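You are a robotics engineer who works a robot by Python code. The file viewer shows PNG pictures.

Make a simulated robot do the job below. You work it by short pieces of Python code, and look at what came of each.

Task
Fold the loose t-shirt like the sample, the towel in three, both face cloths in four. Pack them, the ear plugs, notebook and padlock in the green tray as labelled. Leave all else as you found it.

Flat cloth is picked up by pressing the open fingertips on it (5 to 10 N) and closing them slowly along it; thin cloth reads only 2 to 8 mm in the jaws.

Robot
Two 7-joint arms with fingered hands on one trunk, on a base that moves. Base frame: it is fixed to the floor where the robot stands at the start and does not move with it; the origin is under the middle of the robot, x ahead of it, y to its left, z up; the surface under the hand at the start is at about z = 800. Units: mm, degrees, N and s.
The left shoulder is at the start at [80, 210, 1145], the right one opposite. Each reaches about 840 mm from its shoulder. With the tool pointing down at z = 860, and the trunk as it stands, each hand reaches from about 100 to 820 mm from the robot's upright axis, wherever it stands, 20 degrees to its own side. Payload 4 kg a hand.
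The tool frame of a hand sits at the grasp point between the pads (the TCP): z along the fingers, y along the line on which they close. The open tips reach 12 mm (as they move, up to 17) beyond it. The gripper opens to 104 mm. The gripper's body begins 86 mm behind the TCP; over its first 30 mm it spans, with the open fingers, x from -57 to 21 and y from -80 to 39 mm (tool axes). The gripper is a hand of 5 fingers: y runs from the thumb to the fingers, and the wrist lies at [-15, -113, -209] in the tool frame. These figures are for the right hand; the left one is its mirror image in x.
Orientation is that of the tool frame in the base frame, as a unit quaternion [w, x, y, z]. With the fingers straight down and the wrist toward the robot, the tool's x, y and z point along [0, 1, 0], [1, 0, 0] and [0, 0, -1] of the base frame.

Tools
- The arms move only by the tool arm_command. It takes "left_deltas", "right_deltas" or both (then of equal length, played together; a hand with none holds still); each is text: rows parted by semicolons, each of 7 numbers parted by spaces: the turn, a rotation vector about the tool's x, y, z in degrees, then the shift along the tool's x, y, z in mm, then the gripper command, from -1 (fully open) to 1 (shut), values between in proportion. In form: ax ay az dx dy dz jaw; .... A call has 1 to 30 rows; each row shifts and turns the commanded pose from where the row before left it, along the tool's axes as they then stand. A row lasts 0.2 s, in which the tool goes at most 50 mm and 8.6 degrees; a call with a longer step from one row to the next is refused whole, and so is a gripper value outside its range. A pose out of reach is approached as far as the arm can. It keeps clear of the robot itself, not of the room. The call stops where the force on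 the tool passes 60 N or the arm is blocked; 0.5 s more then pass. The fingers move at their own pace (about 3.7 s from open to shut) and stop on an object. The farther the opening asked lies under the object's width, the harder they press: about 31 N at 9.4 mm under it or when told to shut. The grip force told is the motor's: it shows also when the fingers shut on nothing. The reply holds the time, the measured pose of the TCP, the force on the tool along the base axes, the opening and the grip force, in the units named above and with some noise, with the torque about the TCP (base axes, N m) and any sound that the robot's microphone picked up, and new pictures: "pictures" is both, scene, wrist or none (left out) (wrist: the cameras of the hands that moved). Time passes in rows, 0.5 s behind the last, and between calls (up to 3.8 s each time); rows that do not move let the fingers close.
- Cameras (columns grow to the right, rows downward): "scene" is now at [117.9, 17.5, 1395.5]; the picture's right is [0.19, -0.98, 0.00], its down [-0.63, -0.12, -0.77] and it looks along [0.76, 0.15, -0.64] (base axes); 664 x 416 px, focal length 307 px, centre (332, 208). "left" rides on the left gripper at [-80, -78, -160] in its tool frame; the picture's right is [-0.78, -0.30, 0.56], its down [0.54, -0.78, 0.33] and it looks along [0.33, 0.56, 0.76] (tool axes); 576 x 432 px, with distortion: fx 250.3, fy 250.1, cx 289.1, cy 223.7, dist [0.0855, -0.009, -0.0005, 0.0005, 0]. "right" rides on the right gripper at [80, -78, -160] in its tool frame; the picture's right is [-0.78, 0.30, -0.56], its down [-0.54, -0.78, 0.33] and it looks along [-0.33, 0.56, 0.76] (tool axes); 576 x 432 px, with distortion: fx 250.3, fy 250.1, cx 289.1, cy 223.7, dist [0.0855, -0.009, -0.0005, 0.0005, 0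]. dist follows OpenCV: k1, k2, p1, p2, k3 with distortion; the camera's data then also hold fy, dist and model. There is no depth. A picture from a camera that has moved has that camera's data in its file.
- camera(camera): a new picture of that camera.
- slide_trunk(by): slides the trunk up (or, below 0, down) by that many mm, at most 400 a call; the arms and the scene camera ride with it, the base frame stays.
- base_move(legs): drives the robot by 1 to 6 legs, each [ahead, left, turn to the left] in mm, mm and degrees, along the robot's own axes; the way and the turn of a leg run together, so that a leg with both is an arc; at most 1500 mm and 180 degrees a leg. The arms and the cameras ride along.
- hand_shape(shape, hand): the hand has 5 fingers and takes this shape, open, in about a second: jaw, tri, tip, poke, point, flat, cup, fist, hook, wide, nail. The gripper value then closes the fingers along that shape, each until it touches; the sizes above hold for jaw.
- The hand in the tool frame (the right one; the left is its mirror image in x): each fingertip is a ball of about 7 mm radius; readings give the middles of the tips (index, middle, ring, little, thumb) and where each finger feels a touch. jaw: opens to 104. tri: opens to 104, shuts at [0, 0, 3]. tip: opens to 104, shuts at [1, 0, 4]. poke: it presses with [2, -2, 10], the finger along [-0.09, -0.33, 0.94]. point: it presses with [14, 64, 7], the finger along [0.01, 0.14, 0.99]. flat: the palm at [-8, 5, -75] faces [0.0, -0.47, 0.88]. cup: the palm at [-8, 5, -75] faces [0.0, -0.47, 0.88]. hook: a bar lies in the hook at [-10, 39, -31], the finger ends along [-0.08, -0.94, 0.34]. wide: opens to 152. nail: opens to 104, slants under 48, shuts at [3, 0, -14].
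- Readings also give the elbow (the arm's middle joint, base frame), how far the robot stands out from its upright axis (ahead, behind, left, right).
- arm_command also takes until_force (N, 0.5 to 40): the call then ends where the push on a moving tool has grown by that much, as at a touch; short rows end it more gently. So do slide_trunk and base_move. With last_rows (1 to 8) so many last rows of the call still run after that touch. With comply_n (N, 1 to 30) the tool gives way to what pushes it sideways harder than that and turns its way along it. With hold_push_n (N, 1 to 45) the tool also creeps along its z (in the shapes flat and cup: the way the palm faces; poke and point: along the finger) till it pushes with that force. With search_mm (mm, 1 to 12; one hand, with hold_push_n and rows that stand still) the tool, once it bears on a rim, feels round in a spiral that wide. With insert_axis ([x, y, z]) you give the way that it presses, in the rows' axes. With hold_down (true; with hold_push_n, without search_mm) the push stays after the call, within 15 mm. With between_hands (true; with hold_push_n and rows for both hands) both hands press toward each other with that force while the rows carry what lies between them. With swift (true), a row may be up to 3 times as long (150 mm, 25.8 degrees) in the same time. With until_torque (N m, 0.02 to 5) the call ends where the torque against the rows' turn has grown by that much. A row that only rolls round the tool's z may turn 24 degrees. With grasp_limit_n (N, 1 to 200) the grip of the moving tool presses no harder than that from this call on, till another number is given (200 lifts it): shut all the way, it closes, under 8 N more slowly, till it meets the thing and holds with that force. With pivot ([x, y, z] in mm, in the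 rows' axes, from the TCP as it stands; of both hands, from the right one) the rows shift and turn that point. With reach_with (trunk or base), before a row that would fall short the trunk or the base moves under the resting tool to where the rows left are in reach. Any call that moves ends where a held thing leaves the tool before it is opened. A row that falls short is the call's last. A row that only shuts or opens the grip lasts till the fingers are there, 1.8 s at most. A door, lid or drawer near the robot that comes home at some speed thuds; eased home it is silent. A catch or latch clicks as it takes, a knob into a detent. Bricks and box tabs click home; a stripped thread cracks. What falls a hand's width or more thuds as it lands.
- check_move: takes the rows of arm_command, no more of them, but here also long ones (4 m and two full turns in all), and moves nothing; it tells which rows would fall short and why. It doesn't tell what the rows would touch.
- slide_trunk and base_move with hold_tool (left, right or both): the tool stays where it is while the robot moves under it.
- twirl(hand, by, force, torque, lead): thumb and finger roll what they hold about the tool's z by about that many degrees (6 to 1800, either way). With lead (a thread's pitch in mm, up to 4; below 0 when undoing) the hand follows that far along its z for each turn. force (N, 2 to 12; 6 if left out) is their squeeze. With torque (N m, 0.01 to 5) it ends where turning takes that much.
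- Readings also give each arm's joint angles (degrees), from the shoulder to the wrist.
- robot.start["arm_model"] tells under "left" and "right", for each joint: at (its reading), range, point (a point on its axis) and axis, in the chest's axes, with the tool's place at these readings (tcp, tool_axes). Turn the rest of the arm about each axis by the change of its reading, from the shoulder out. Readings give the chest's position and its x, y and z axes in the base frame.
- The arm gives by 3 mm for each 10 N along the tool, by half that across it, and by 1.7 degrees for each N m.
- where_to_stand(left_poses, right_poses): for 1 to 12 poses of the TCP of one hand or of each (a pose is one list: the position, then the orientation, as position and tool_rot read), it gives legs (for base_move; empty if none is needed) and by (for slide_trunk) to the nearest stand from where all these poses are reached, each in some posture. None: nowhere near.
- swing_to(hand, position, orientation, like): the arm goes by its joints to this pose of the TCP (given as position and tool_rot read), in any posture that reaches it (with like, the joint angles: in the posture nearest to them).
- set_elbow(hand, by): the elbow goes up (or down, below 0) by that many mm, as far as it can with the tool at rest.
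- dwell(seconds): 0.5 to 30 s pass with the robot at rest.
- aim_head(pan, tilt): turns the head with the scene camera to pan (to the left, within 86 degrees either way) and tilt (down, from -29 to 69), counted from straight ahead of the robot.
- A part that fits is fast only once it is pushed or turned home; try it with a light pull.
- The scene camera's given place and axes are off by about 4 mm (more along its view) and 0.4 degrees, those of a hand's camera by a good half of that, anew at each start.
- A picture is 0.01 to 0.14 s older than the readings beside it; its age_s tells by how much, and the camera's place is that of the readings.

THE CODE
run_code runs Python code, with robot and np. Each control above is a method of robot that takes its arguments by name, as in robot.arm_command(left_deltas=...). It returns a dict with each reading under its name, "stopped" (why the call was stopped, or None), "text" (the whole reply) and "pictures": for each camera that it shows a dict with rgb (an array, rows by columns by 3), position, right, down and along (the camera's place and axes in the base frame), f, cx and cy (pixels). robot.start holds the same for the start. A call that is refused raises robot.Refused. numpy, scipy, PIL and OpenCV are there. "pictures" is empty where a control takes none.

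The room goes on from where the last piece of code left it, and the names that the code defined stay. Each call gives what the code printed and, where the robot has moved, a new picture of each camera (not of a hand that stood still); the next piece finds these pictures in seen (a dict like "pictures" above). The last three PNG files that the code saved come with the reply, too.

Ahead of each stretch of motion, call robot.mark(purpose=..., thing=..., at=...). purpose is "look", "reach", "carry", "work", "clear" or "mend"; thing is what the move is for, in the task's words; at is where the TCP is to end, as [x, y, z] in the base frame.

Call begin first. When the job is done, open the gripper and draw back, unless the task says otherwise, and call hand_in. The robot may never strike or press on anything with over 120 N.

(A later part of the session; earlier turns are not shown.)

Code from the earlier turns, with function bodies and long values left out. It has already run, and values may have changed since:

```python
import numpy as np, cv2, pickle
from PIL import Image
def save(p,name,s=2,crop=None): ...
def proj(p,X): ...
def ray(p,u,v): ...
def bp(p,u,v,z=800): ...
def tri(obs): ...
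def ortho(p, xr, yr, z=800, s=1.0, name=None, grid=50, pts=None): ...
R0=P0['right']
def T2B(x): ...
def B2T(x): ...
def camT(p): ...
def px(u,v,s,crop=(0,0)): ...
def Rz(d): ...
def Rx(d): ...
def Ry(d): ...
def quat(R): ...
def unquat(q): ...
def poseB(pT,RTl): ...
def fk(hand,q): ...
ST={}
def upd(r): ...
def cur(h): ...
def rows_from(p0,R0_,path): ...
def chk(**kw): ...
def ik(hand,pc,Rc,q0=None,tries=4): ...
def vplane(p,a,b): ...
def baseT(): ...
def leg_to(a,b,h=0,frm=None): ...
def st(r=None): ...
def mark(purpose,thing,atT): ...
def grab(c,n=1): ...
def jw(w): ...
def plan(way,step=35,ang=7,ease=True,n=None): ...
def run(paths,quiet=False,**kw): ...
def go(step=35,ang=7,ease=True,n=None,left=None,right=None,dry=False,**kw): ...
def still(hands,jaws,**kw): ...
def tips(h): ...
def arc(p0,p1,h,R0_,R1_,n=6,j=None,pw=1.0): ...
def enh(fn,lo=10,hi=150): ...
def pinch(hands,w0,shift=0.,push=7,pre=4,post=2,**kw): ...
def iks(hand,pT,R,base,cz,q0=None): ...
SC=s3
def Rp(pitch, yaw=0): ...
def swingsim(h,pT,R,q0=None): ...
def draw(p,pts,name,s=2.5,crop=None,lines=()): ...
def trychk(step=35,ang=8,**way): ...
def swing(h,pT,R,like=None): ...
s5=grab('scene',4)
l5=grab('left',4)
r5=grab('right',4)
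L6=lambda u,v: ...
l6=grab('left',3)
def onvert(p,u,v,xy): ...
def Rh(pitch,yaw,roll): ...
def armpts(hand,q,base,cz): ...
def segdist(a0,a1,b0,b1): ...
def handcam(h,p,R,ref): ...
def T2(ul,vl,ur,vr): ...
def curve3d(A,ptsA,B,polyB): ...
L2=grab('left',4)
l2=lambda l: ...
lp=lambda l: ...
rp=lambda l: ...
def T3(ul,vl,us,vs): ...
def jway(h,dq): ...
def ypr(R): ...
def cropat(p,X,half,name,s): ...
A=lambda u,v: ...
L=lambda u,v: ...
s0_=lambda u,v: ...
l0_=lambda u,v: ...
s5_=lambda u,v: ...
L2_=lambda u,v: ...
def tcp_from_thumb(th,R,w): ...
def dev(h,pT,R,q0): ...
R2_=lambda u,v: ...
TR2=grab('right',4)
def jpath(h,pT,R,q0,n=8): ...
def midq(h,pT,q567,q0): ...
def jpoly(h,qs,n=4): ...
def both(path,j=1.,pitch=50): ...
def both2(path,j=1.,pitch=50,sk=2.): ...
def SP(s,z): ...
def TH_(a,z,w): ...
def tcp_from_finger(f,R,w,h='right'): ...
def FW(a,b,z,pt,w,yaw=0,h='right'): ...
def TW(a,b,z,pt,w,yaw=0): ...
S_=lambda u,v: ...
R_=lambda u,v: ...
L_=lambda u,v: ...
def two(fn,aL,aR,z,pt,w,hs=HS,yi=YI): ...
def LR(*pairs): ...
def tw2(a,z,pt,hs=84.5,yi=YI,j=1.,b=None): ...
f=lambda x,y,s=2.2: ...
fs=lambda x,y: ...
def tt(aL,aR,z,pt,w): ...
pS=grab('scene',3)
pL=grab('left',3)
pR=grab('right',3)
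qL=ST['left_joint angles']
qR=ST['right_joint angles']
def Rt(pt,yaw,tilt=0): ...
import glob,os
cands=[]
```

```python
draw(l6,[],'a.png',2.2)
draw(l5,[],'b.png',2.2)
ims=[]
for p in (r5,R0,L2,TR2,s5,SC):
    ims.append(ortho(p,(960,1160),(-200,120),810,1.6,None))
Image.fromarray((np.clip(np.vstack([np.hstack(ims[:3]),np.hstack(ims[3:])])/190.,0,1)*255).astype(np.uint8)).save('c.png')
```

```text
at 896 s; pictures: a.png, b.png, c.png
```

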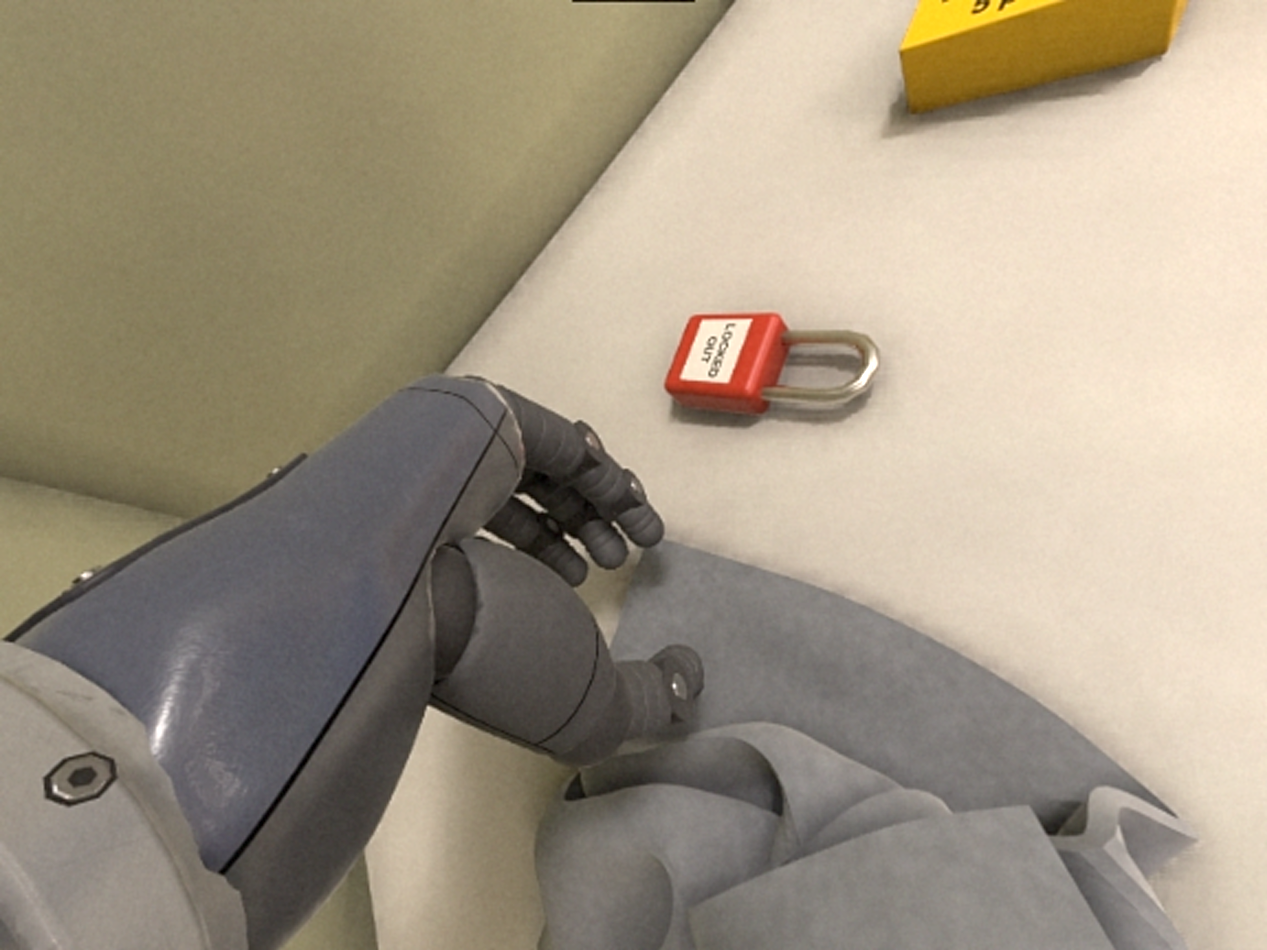

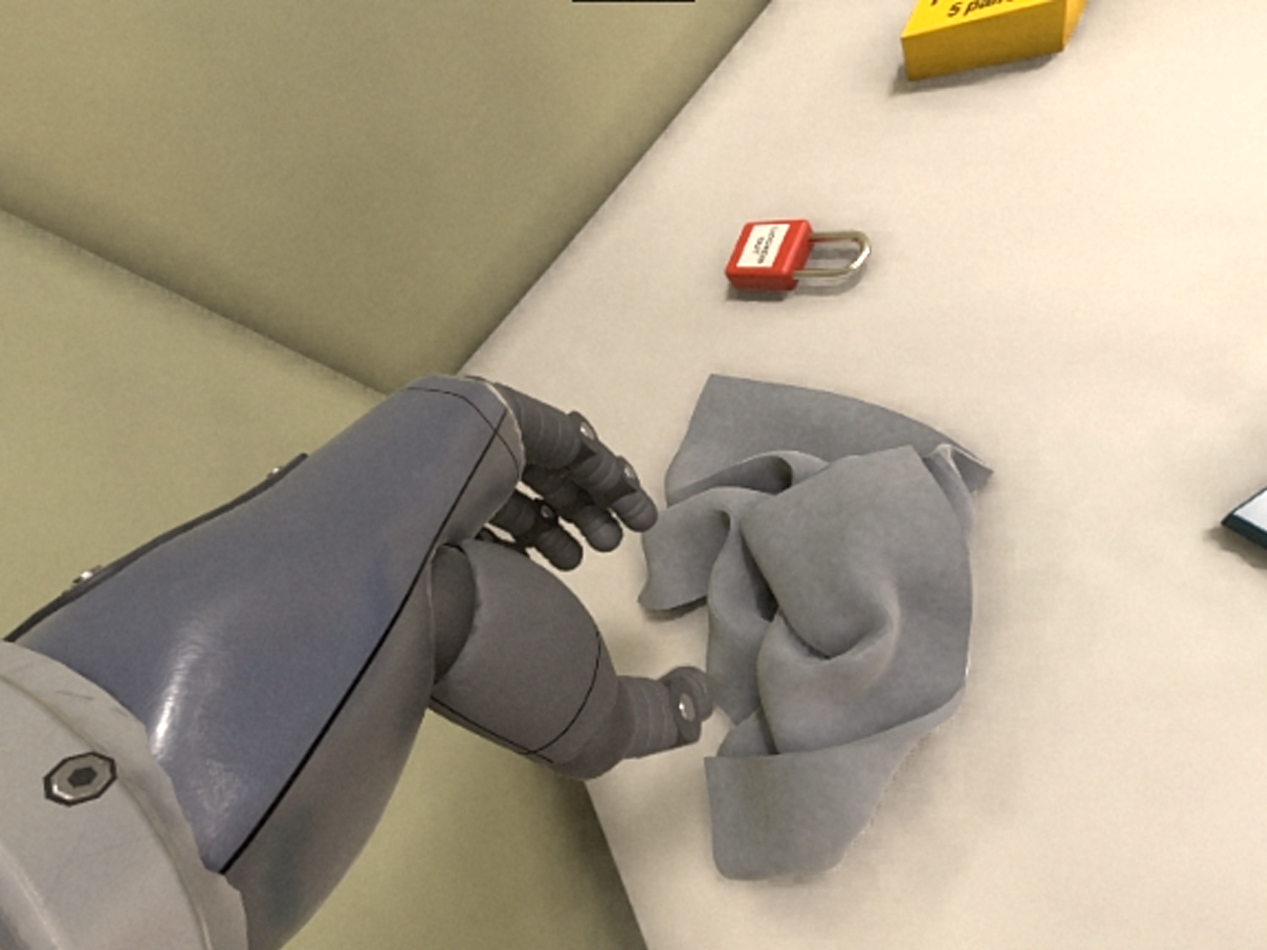

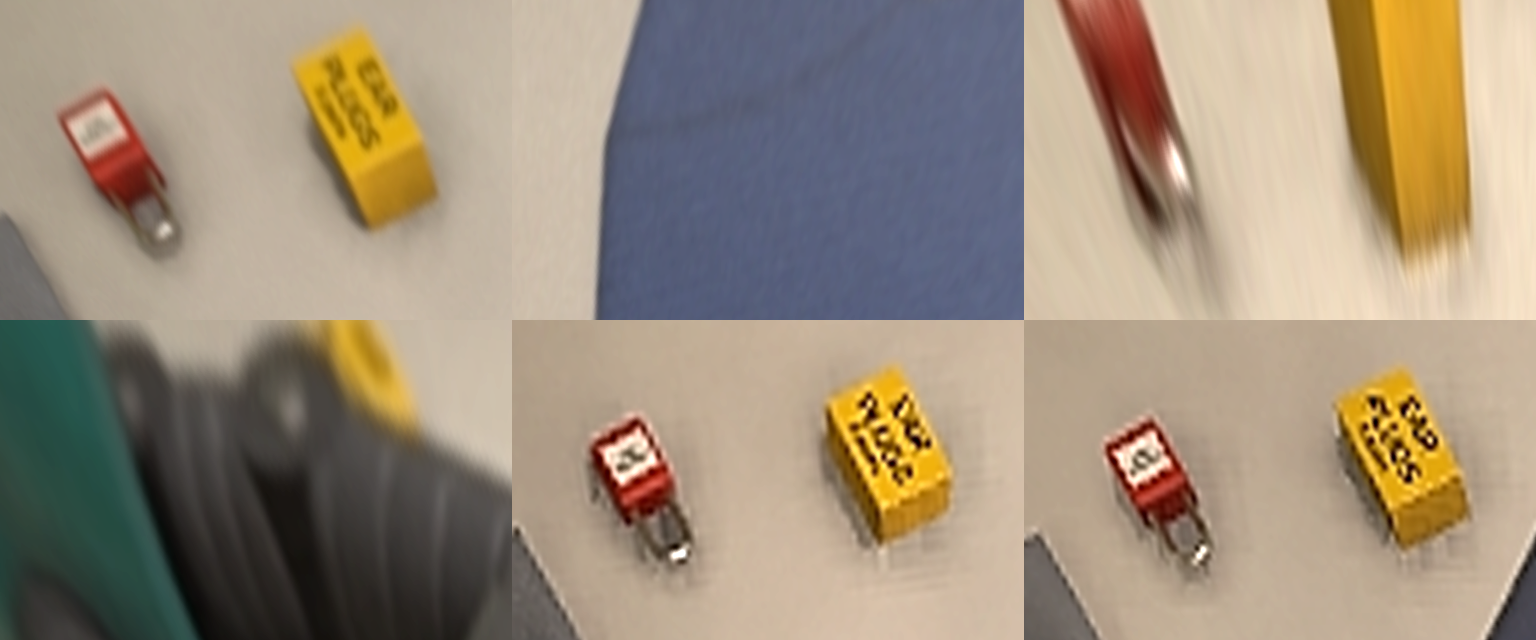

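```python
print('box bottom',bp(l6,*f(912,114),800).round(),bp(l6,*f(1166,53),800).round(),bp(l5,*f(909,80),800).round(),bp(l5,*f(1062,51),800).round())
print('box top corner',tri([(l6,*f(900,52)),(l5,*f(901,38))]))
for z in (820,825,830): print(z,bp(l6,*f(900,52),z).round(),bp(l5,*f(1068,0),z).round())
for n,(p6,p5) in dict(c1=((666,386),(725,275)),c2=((693,315),(746,221)),c3=((776,313),(807,220)),c4=((750,397),(786,279))).items():
    print(n,tri([(l6,*f(*p6)),(l5,*f(*p5))]),bp(l6,*f(*p6),820).round(1))
print('shackle',bp(l6,*f(880,360),810).round())
im=np.hstack([ortho(l6,(980,1130),(-30,110),820,4,None),ortho(r5,(1000,1150),(-180,-40),826,4,None)])
Image.fromarray((np.clip(im/190.,0,1)*255).astype(np.uint8)).save('c.png')
for p in (l6,l5,r5): print(np.round(p['position']))
```

```text
box bottom [1096.  -82.  800.] [1028. -118.  800.] [1098.  -84.  800.] [1031. -118.  800.]
box top corner (array([1091.8,  -79. ,  831.9]), array([0.6, 0.6]))
820 [1105.  -89.  820.] [1035. -123.  820.]
825 [1099.  -84.  825.] [1030. -119.  825.]
830 [1093.  -80.  830.] [1026. -114.  830.]
c1 (array([1076.4,   69.1,  819.6]), array([0.3, 0.3])) [1075.7   69.   820. ]
c2 (array([1082.5,   39.9,  831.6]), array([1.1, 1.1])) [1093.4   38.1  820. ]
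c3 (array([1049. ,   20.2,  829.5]), array([0.1, 0.1])) [1057.5   17.7  820. ]
c4 (array([1037.5,   49. ,  819.2]), array([0.3, 0.3])) [1037.2   49.2  820. ]
shackle [1014.    9.  810.]
[ 898.   65. 1000.]
[ 793.  118. 1092.]
[ 618. -278. 1137.]
at 896 s; pictures: c.png
```

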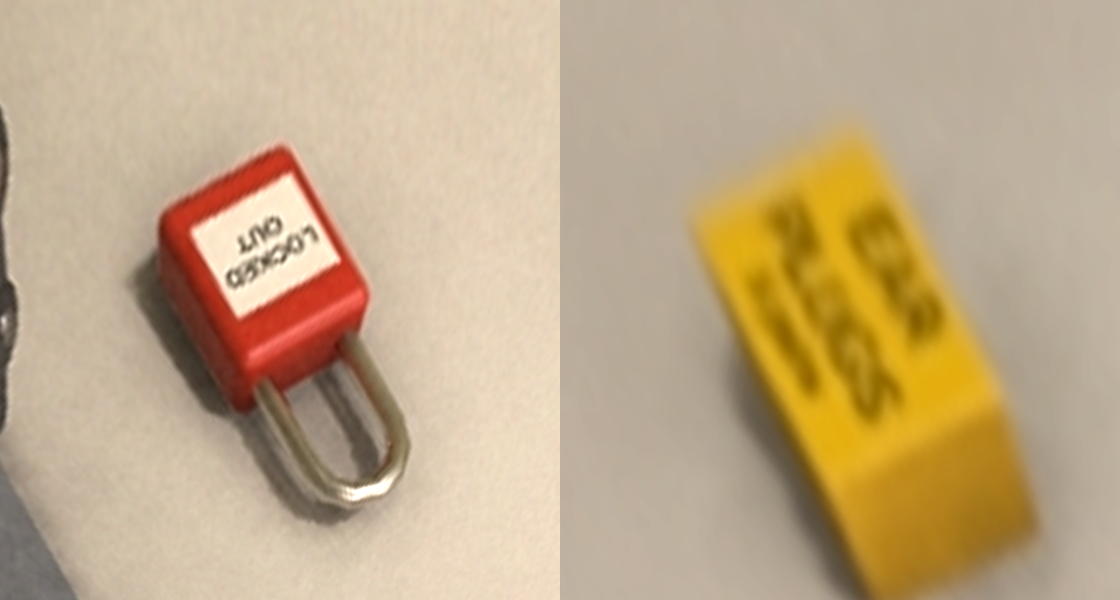

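```python
for base in [(365,-100,0),(365,-80,0),(365,-110,5)]:
  for cz in (1268,1225):
    print(base,cz)
    print('  ',iks('left',(1061,41,813),Rt(90,-62,15),base,cz,qL),iks('right',(1071,-117,815),Rp(90,28),base,cz,qR),iks('right',(1071,-117,817),Rp(86,28),base,cz,qR))
print('tray')
for base in [(150,-1500,0),(150,-1560,0),(100,-1520,0),(50,-1520,0)]:
  for cz in (1268,1225):
    print(base,cz)
    for z in (817,930):
        print('  ',iks('left',(572,-1565,z),Rt(90,-90,15),base,cz,qL),iks('right',(559,-1640,z),Rp(90,0),base,cz,qR))
```

```text
(365, -100, 0) 1268
   l q[6, 57, -29, 18, 60, -46, -83] e0 elb[681, 146, 1090] r q[-13, 65, -18, 2, 34, -32, -25] e2 elb[701, -257, 1124] r q[-14, 59, 12, 13, 9, -33, -29] e0 elb[680, -245, 1096]
(365, -100, 0) 1225
   l q[11, 56, -38, 30, 60, -51, -72] e0 elb[677, 169, 1047] r q[-15, 61, 8, 18, 7, -44, -23] e0 elb[686, -244, 1061] r q[-17, 56, 16, 26, 4, -43, -27] e0 elb[669, -236, 1042]
(365, -80, 0) 1268
   l q[4, 56, -27, 18, 57, -45, -80] e0 elb[682, 154, 1088] r q[-12, 64, 5, 5, 13, -34, -29] e0 elb[697, -237, 1117] r q[-13, 57, 13, 16, 10, -35, -32] e0 elb[676, -233, 1088]
(365, -80, 0) 1225
   l q[9, 56, -38, 30, 59, -50, -70] e0 elb[679, 180, 1047] r q[-15, 59, 21, 22, -1, -46, -28] e0 elb[681, -218, 1057] r q[-15, 55, 16, 29, 6, -45, -30] e0 elb[667, -224, 1037]
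(365, -110, 5) 1268
   l q[-3, 64, -10, 2, 50, -43, -93] e3 elb[686, 118, 1122] r q[-8, 56, -8, 18, 19, -39, -20] e0 elb[695, -264, 1086] r q[-10, 52, 4, 25, 13, -38, -24] e0 elb[676, -255, 1066]
(365, -110, 5) 1225
   l q[1, 61, -27, 18, 57, -50, -80] e0 elb[676, 141, 1066] r q[-12, 55, 12, 30, 3, -49, -22] e0 elb[683, -239, 1037] r q[-13, 51, 15, 35, 5, -47, -25] e0 elb[668, -238, 1021]
tray
(150, -1500, 0) 1268
   l q[14, 19, -55, 83, 37, -61, -59] e0 elb[310, -1254, 982] r q[-22, -10, 6, 106, -10, -60, 18] e0 elb[160, -1735, 976]
   l q[15, 31, -58, 97, 42, -75, -44] e0 elb[366, -1237, 1007] r q[13, -1, -27, 121, -9, -85, 12] e0 elb[205, -1715, 968]
(150, -1500, 0) 1225
   l q[16, 23, -58, 89, 39, -66, -53] e0 elb[328, -1244, 946] r q[-17, -8, 2, 112, -9, -69, 15] e0 elb[170, -1727, 931]
   l q[14, 38, -57, 100, 46, -79, -38] e0 elb[396, -1231, 983] r q[-42, 7, 29, 125, -11, -95, 7] e0 elb[237, -1689, 925]
(150, -1560, 0) 1268
   l q[28, 14, -56, 88, 39, -67, -71] e0 elb[273, -1308, 974] r q[-23, -6, -5, 102, -18, -64, 31] e0 elb[183, -1791, 971]
   l q[31, 30, -65, 102, 47, -77, -51] e0 elb[340, -1261, 1004] r q[-36, 4, 9, 117, -17, -87, 23] e0 elb[226, -1768, 967]
(150, -1560, 0) 1225
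   l q[30, 18, -59, 94, 41, -72, -64] e0 elb[291, -1295, 937] r q[-8, -4, -19, 109, -18, -72, 27] e0 elb[192, -1782, 927]
   l q[28, 35, -61, 105, 51, -82, -45] e0 elb[367, -1258, 976] r q[-52, 11, 26, 121, -20, -96, 16] e0 elb[246, -1732, 928]
(100, -1520, 0) 1268
   l q[12, 26, -50, 74, 45, -60, -66] e0 elb[293, -1271, 994] r q[-16, 1, 0, 97, -11, -62, 18] e0 elb[162, -1735, 968]
   l q[15, 37, -54, 88, 49, -73, -51] e0 elb[340, -1250, 1023] r q[-41, 11, 28, 111, -12, -84, 9] e0 elb[201, -1698, 970]
(100, -1520, 0) 1225
   l q[14, 30, -53, 80, 46, -66, -60] e0 elb[308, -1262, 959] r q[-25, 3, 10, 103, -10, -70, 16] e0 elb[173, -1729, 925]
   l q[16, 44, -57, 91, 54, -76, -44] e0 elb[367, -1237, 1004] r q[-53, 20, 43, 114, -18, -91, 0] e0 elb[222, -1651, 939]
(50, -1520, 0) 1268
   l q[7, 36, -48, 62, 53, -57, -69] e0 elb[288, -1276, 1017] r q[-28, 10, 17, 87, -10, -61, 12] e0 elb[155, -1709, 970]
   l q[12, 46, -55, 76, 56, -69, -55] e0 elb[326, -1250, 1051] r q[-50, 24, 46, 101, -17, -80, -2] e0 elb[186, -1639, 988]
(50, -1520, 0) 1225
   l q[11, 40, -55, 68, 55, -61, -62] e0 elb[304, -1259, 988] r q[-34, 13, 24, 93, -11, -69, 9] e0 elb[164, -1696, 929]
   l q[14, 52, -57, 79, 60, -72, -49] e0 elb[346, -1241, 1031] r q[-55, 34, 54, 104, -24, -85, -10] e0 elb[205, -1594, 969]
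at 896 s; pictures: none, as the robot has not moved
```

```python
mark('reach','padlock and ear plugs',(1061,41,813))
a0,b0,h0=baseT()
RL=Rt(90,-62,15);RR=Rp(90,28)
Rb=Rz(h0)
def rel(da,db,z): 
    v=Rb@np.array([da,db,0.]);return (a0+v[0],b0+v[1],z)
r=go(left=[(rel(630,125,945),Rp(72,-35),jw(55)),(rel(650,150,965),Rb@RL,jw(66))],right=[(rel(630,-65,945),Rp(75,20),jw(70)),(rel(655,-45,965),Rb@RR,jw(102))],pictures='none')
if r is not None:
    print(ST['stands out'],leg_to(365,-95,0))
```

```text
left [  806.3 -1404.1   964.7] rv [ 13.4  -8.1 -61. ] F [-0.2 -0.8 -1.7] w 64.1 gf 0.0 elb [  439. -1268.  1064.] q [18, 50, -31, 63, 46, -74, -56]
right [  812.8 -1599.2   965. ] rv [-0.3 -0.2 28.5] F [ 1.8  2.8 -2.9] w 95.8 gf 0.0 elb [  438. -1680.  1062.] q [-21, 50, 20, 61, -1, -74, -24]
base [ 1.5760e+02 -1.5623e+03  7.0000e-01] chest z 1268.5 t 898.2
[740.0, 270.0, 350.0, 290.0] [216.36001056525444, 1466.05991663043, -0.6999999999999993]
at 898 s; pictures: scene, right, left
```

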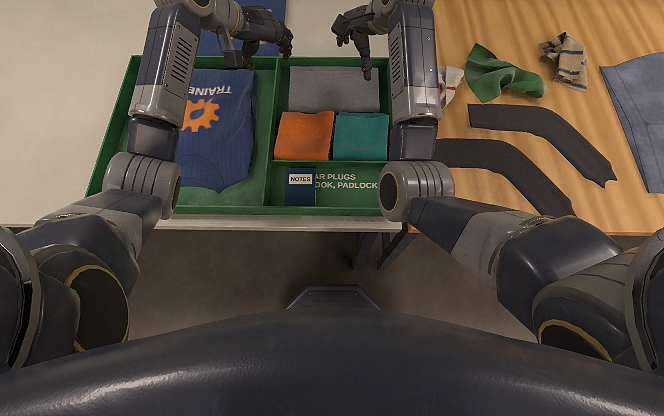

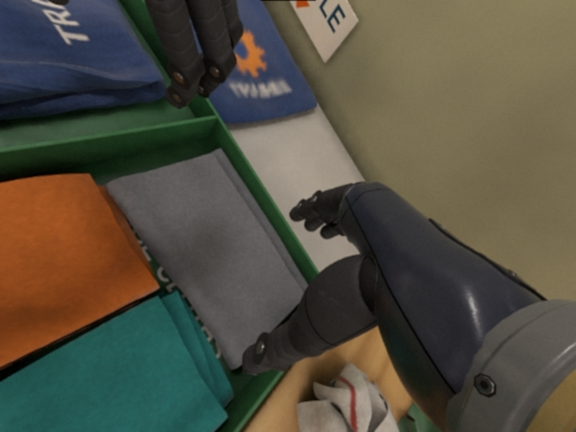

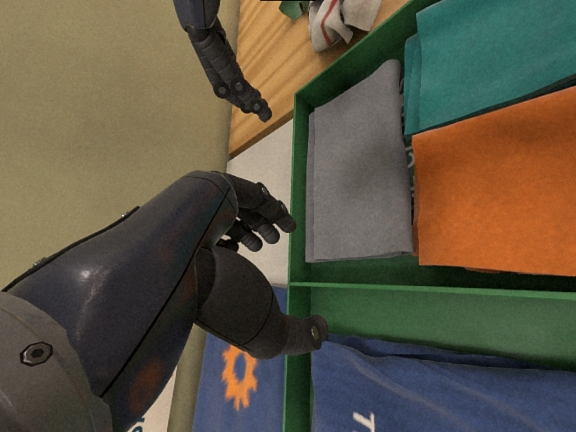

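```python
pS=grab('scene',3);pL=grab('left',3);pR=grab('right',3)
TWL,TWR,TWS=pL,pR,pS
im=np.hstack([ortho(pL,(600,960),(-1730,-1380),820,2,None),ortho(pR,(600,960),(-1730,-1380),820,2,None)])
Image.fromarray((np.clip(im/150.,0,1)*255).astype(np.uint8)).save('c.png')
draw(pL,[],'l.png',4,(280,0,576,300))
```

```text
at 901 s; pictures: c.png, l.png
```

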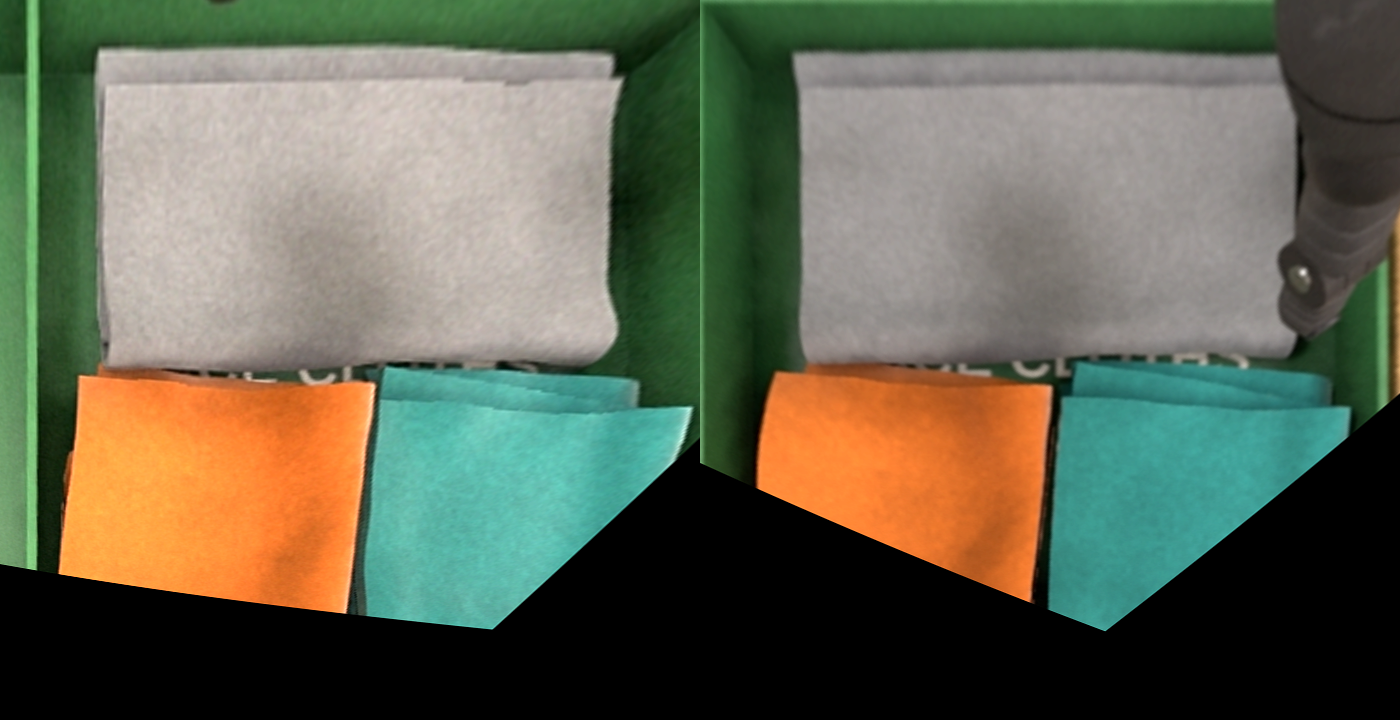

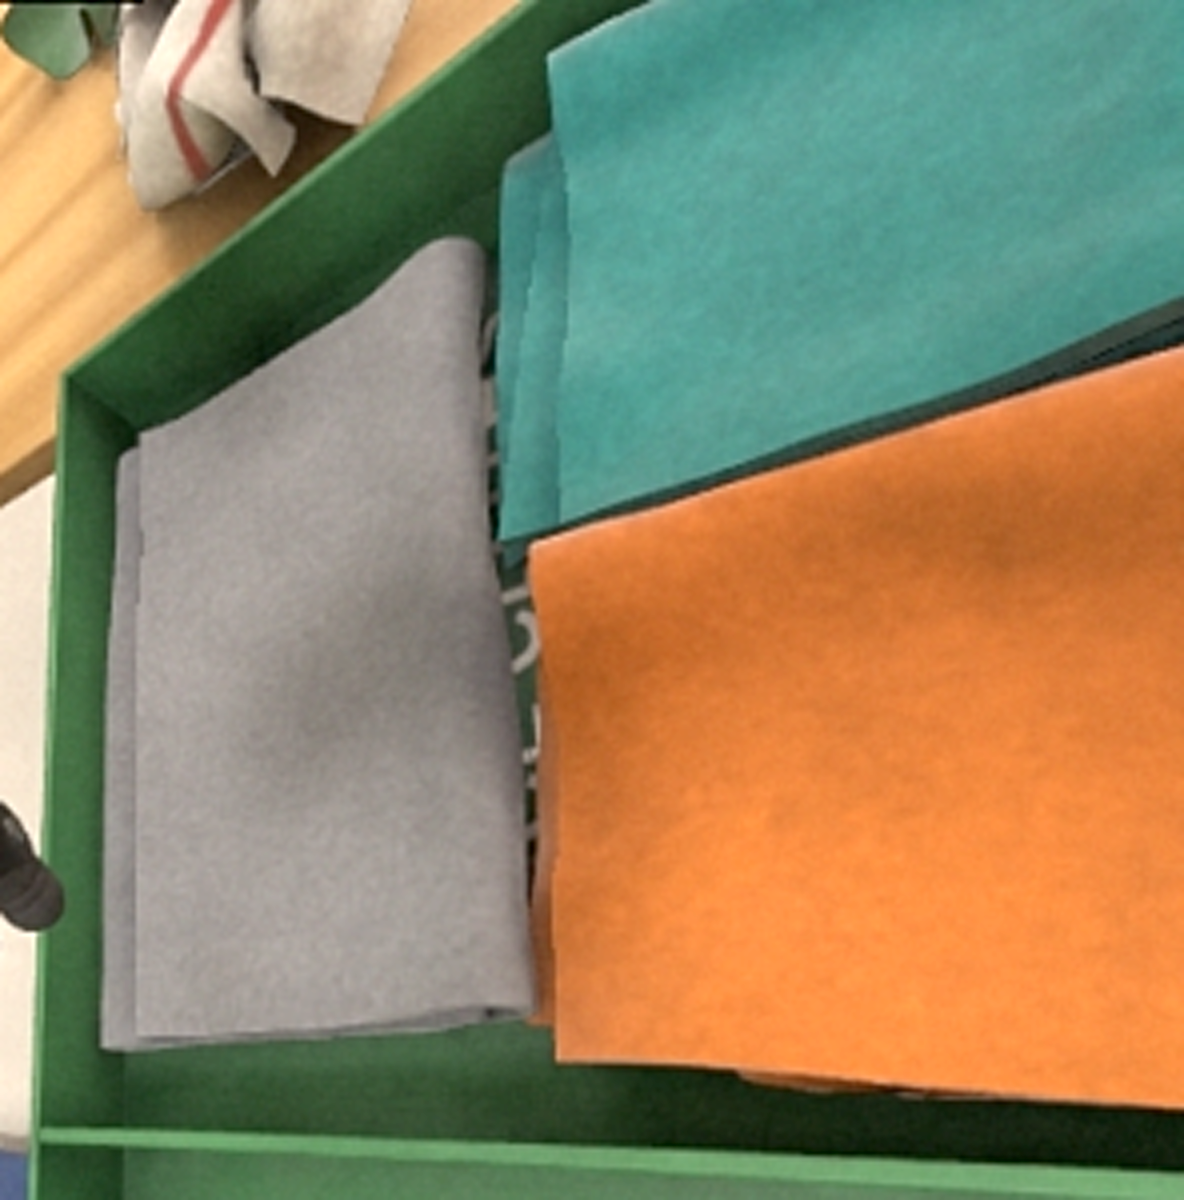

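```python
r=robot.base_move(legs=[leg_to(362,-97,0)]);st(r)
print(r['stopped'],ST['stands out'])
pS=grab('scene',2);pL=grab('left',3);pR=grab('right',3)
draw(pL,[(1065.5,43.5,820),(1073,-121,829)],'l.png',2.2)
draw(pR,[(1065.5,43.5,820),(1073,-121,829)],'r.png',2.2)
```

```text
left [1003.5   71.3  964.5] rv [ 13.3  -8.3 -61. ] F [ 1.  -1.2 -0.6] w 64.3 gf 0.0 elb [ 635.  207. 1064.] q [18, 50, -31, 63, 46, -74, -56]
right [1009.9 -123.2  965.1] rv [-0.2 -0.3 28.4] F [ 1.1  1.3 -0.9] w 95.8 gf 0.0 elb [ 635. -205. 1062.] q [-21, 50, 20, 61, -1, -74, -24]
base [349.3 -83.6   0.6] chest z 1268.5 t 910.5
None [740.0, 270.0, 350.0, 290.0]
at 911 s; pictures: scene, right, left, l.png, r.png
```

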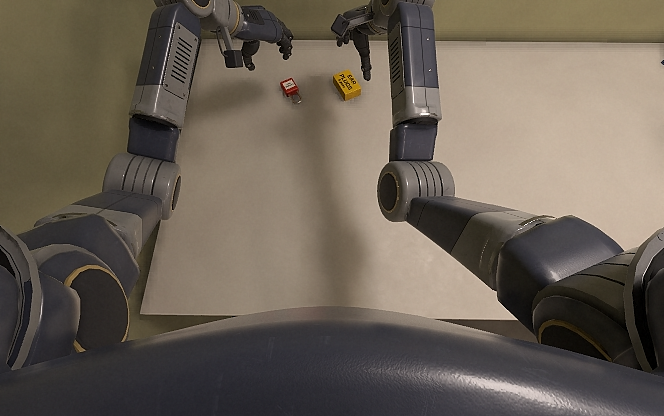

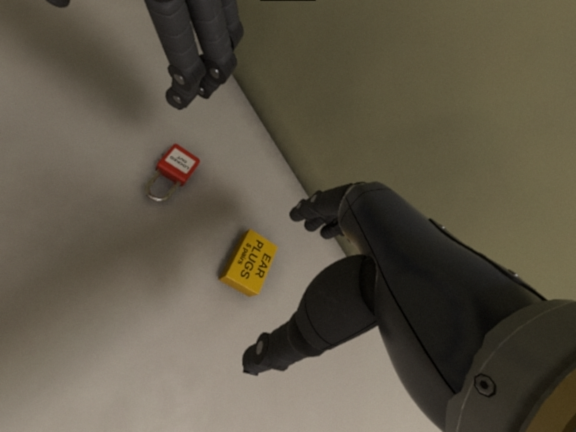

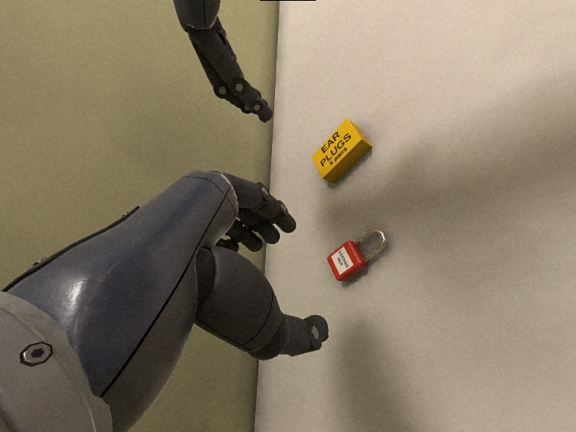

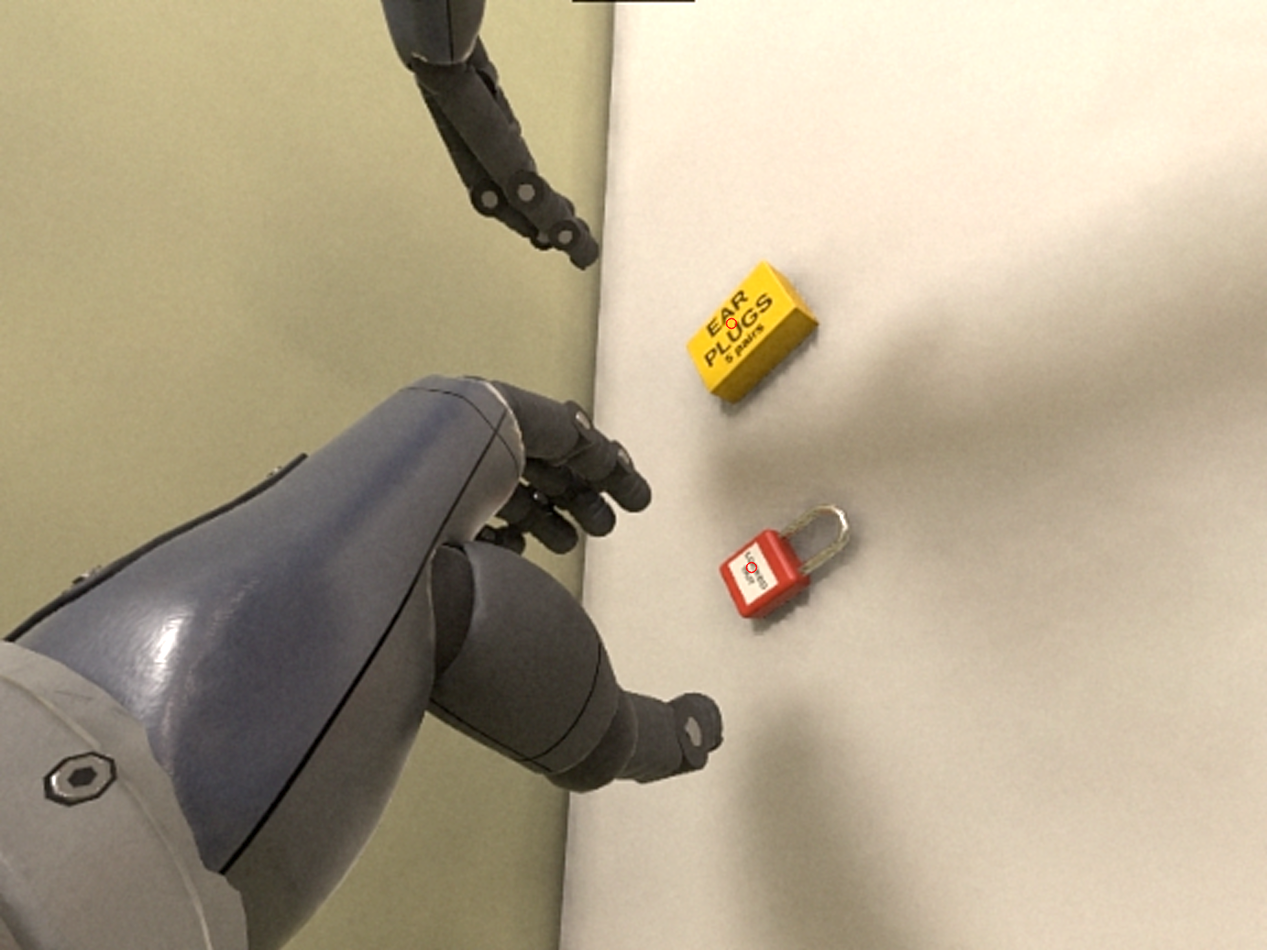

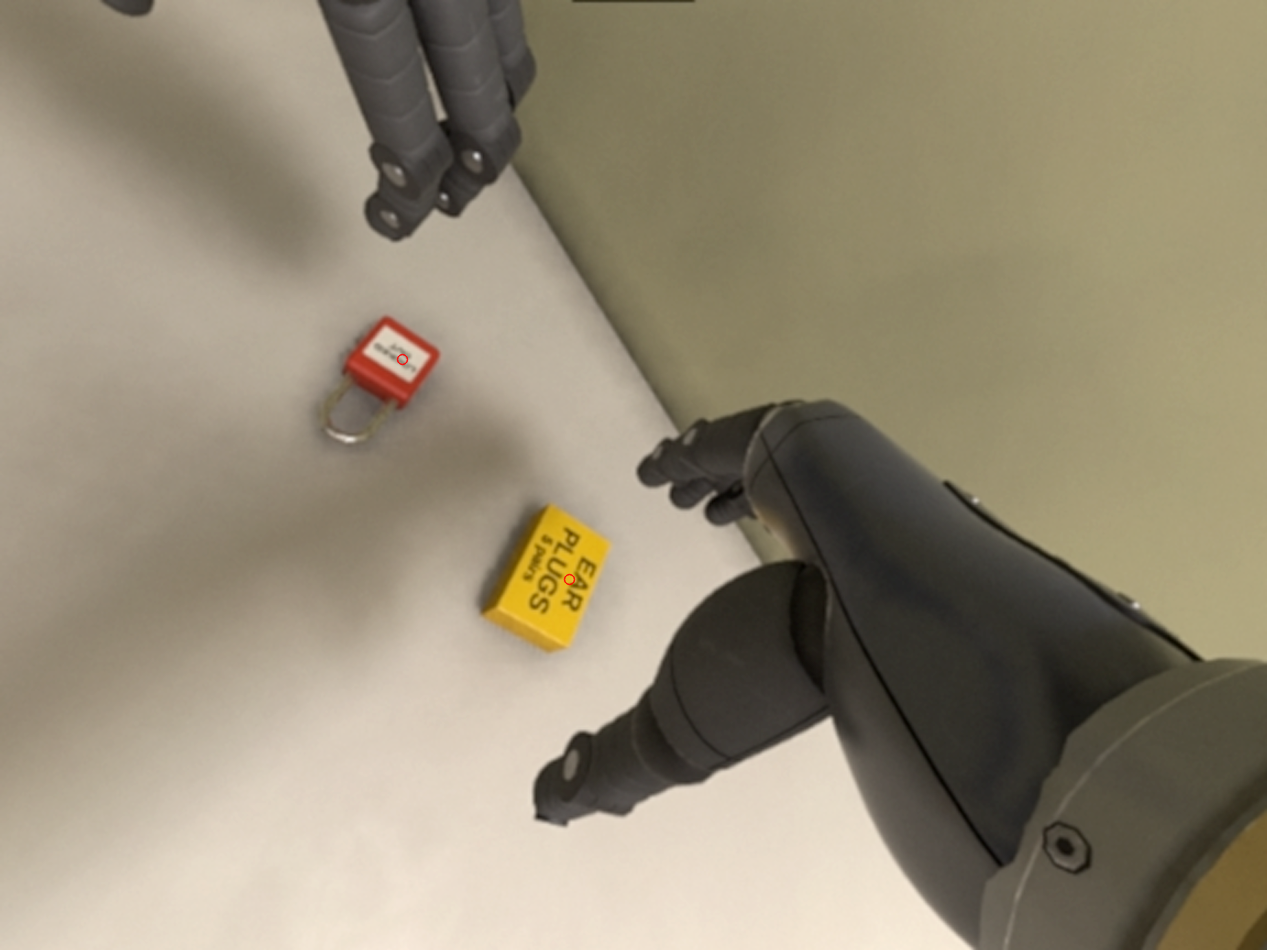

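```python
B=[((712,392),(551,505)),((687,346),(609,543)),((764,262),(568,645)),((799,306),(497,603))]
C=[]
for l,r_ in B:
    x,res=tri([(pL,*f(*l)),(pR,*f(*r_))]);C.append(x);print(x,res)
print('box',np.mean(C,0))
print('label',tri([(pL,*f(754,572)),(pR,*f(396,355))]))
im=np.vstack([np.hstack([ortho(p,(1000,1120),(-10,110),820,4,None,grid=20) for p in (pL,pR)]),np.hstack([ortho(p,(1010,1130),(-175,-55),828,4,None,grid=20) for p in (pL,pR)])])
Image.fromarray((np.clip(im/190.,0,1)*255).astype(np.uint8)).save('c.png')
base=baseT()
for cz in (1228,1215):
    print(iks('left',(1061,44,813),Rt(90,-62,15),base,cz,ST['left_joint angles']),iks('left',(1061,44,813),Rt(90,-62,18),base,cz,ST['left_joint angles']),iks('right',(1068,-115,815),Rp(90,28),base,cz,ST['right_joint angles']),iks('right',(1068,-115,816),Rp(88,28),base,cz,ST['right_joint angles']))
```

```text
[1089.6  -76.3  829.6] [0.6 0.6]
[1108.8 -116.6  833.8] [0.1 0.1]
[1045.2 -150.   833.6] [1.3 1.3]
[1022.2 -107.3  834.3] [2.7 2.7]
box [1066.45  -112.55   832.825]
label (array([1062.9,   46.2,  821. ]), array([0.2, 0.2]))
l q[3, 61, -26, 18, 56, -49, -78] e0 elb[677, 153, 1068] l q[5, 58, -31, 24, 56, -47, -76] e0 elb[668, 163, 1056] r q[-12, 64, 6, 11, 10, -41, -26] e0 elb[684, -236, 1081] r q[-11, 61, 5, 17, 12, -41, -26] e0 elb[676, -239, 1066]
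l q[5, 61, -29, 21, 56, -51, -75] e0 elb[676, 160, 1054] l q[7, 58, -33, 27, 56, -49, -73] e0 elb[668, 168, 1043] r q[-13, 63, 14, 16, 3, -44, -26] e0 elb[680, -228, 1064] r q[-11, 60, 2, 20, 14, -44, -24] e0 elb[675, -242, 1050]
at 911 s; pictures: c.png
```

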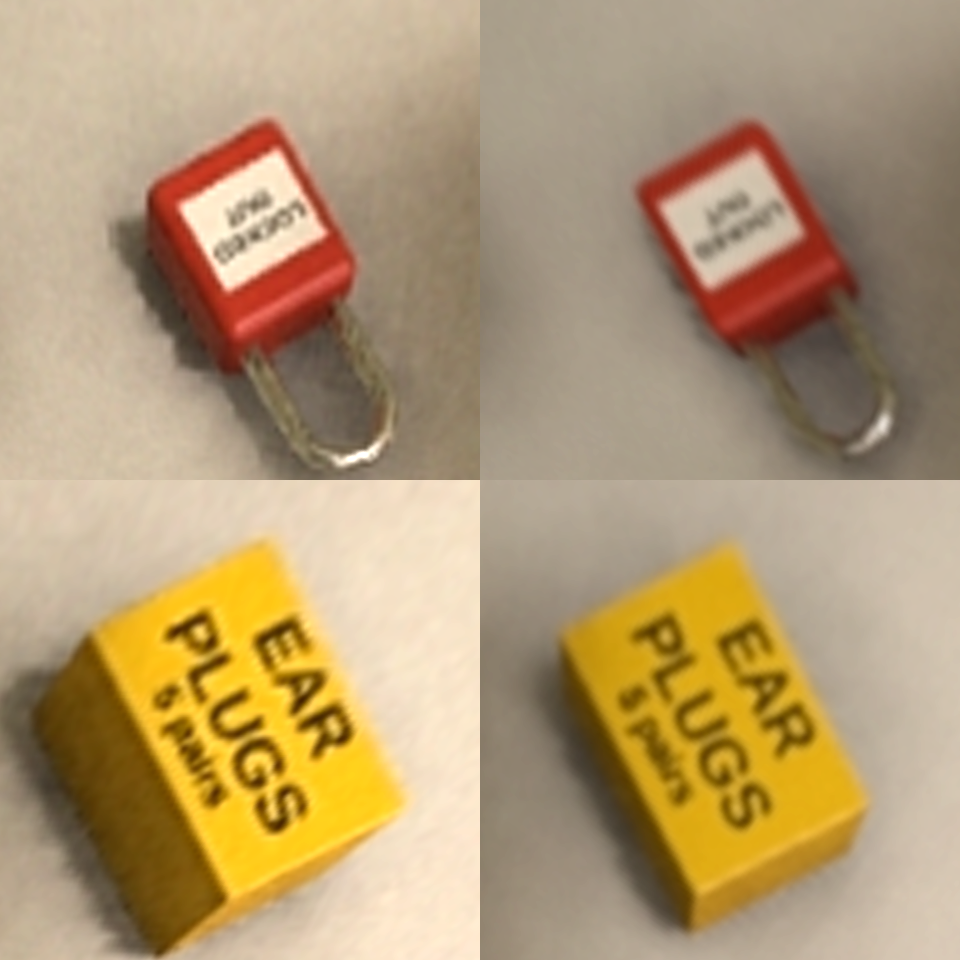

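```python
RL=Rt(90,-62,17);RR=Rp(88,26.6)
r=robot.slide_trunk(by=-52);st(r)
PL=np.array([1060,44.2,815.]);PR=np.array([1067.2,-109.1,818.])
r=go(left=[(PL+[-18,8,65],RL,jw(64)),(PL+[0,0,32],RL,jw(62)),(PL,RL,jw(60))],right=[(PR+[-18,-4,65],RR,jw(100)),(PR+[0,0,32],RR,jw(98)),(PR,RR,jw(96))],step=14,pictures='none')
pL=grab('left',2);pR=grab('right',2)
draw(pL,[],'l.png',2.2)
draw(pR,[],'r.png',2.2)
print(tips('left'),tips('right'))
```

```text
left [1003.3   70.7  913.4] rv [ 13.3  -8.2 -60.8] F [ 2.6 -0.7 -0.7] w 64.3 gf 0.0 elb [ 635.  207. 1013.] q [18, 50, -31, 63, 46, -74, -56]
right [1009.8 -123.9  913.9] rv [-0.2 -0.3 28.4] F [-0.6  1.3 -1.8] w 95.8 gf 0.1 elb [ 635. -206. 1010.] q [-21, 50, 19, 61, -1, -74, -24]
base [349.4 -83.8   0.6] chest z 1216.9 t 914.4
left [1060.2   44.5  814.2] rv [ 15.3  -9.3 -61.7] F [ 1.4 -2.  -0.3] w 60.2 gf 0.1 elb [ 665.  167. 1034.] q [7, 56, -28, 31, 50, -52, -72]
right [1067.4 -108.7  816.9] rv [ 0.4 -1.9 26.5] F [ 0.1  2.9 -0.8] w 94.4 gf 0.0 elb [ 665. -215. 1040.] q [-16, 58, 19, 27, -1, -47, -25]
base [349.4 -83.8   0.6] chest z 1216.9 t 917.2
[[1073.5    9.5  807.8]
 [1088.8   16.4  814.1]
 [1101.3   22.6  822.8]
 [1111.2   26.2  838.3]
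 [1043.5   78.8  811.3]] [[1114.5  -79.   814.6]
 [1122.3  -93.2  813.9]
 [1130.5 -109.4  817.9]
 [1135.3 -123.1  836.8]
 [1017.9 -133.2  813.5]]
at 917 s; pictures: scene, right, left, l.png, r.png
```

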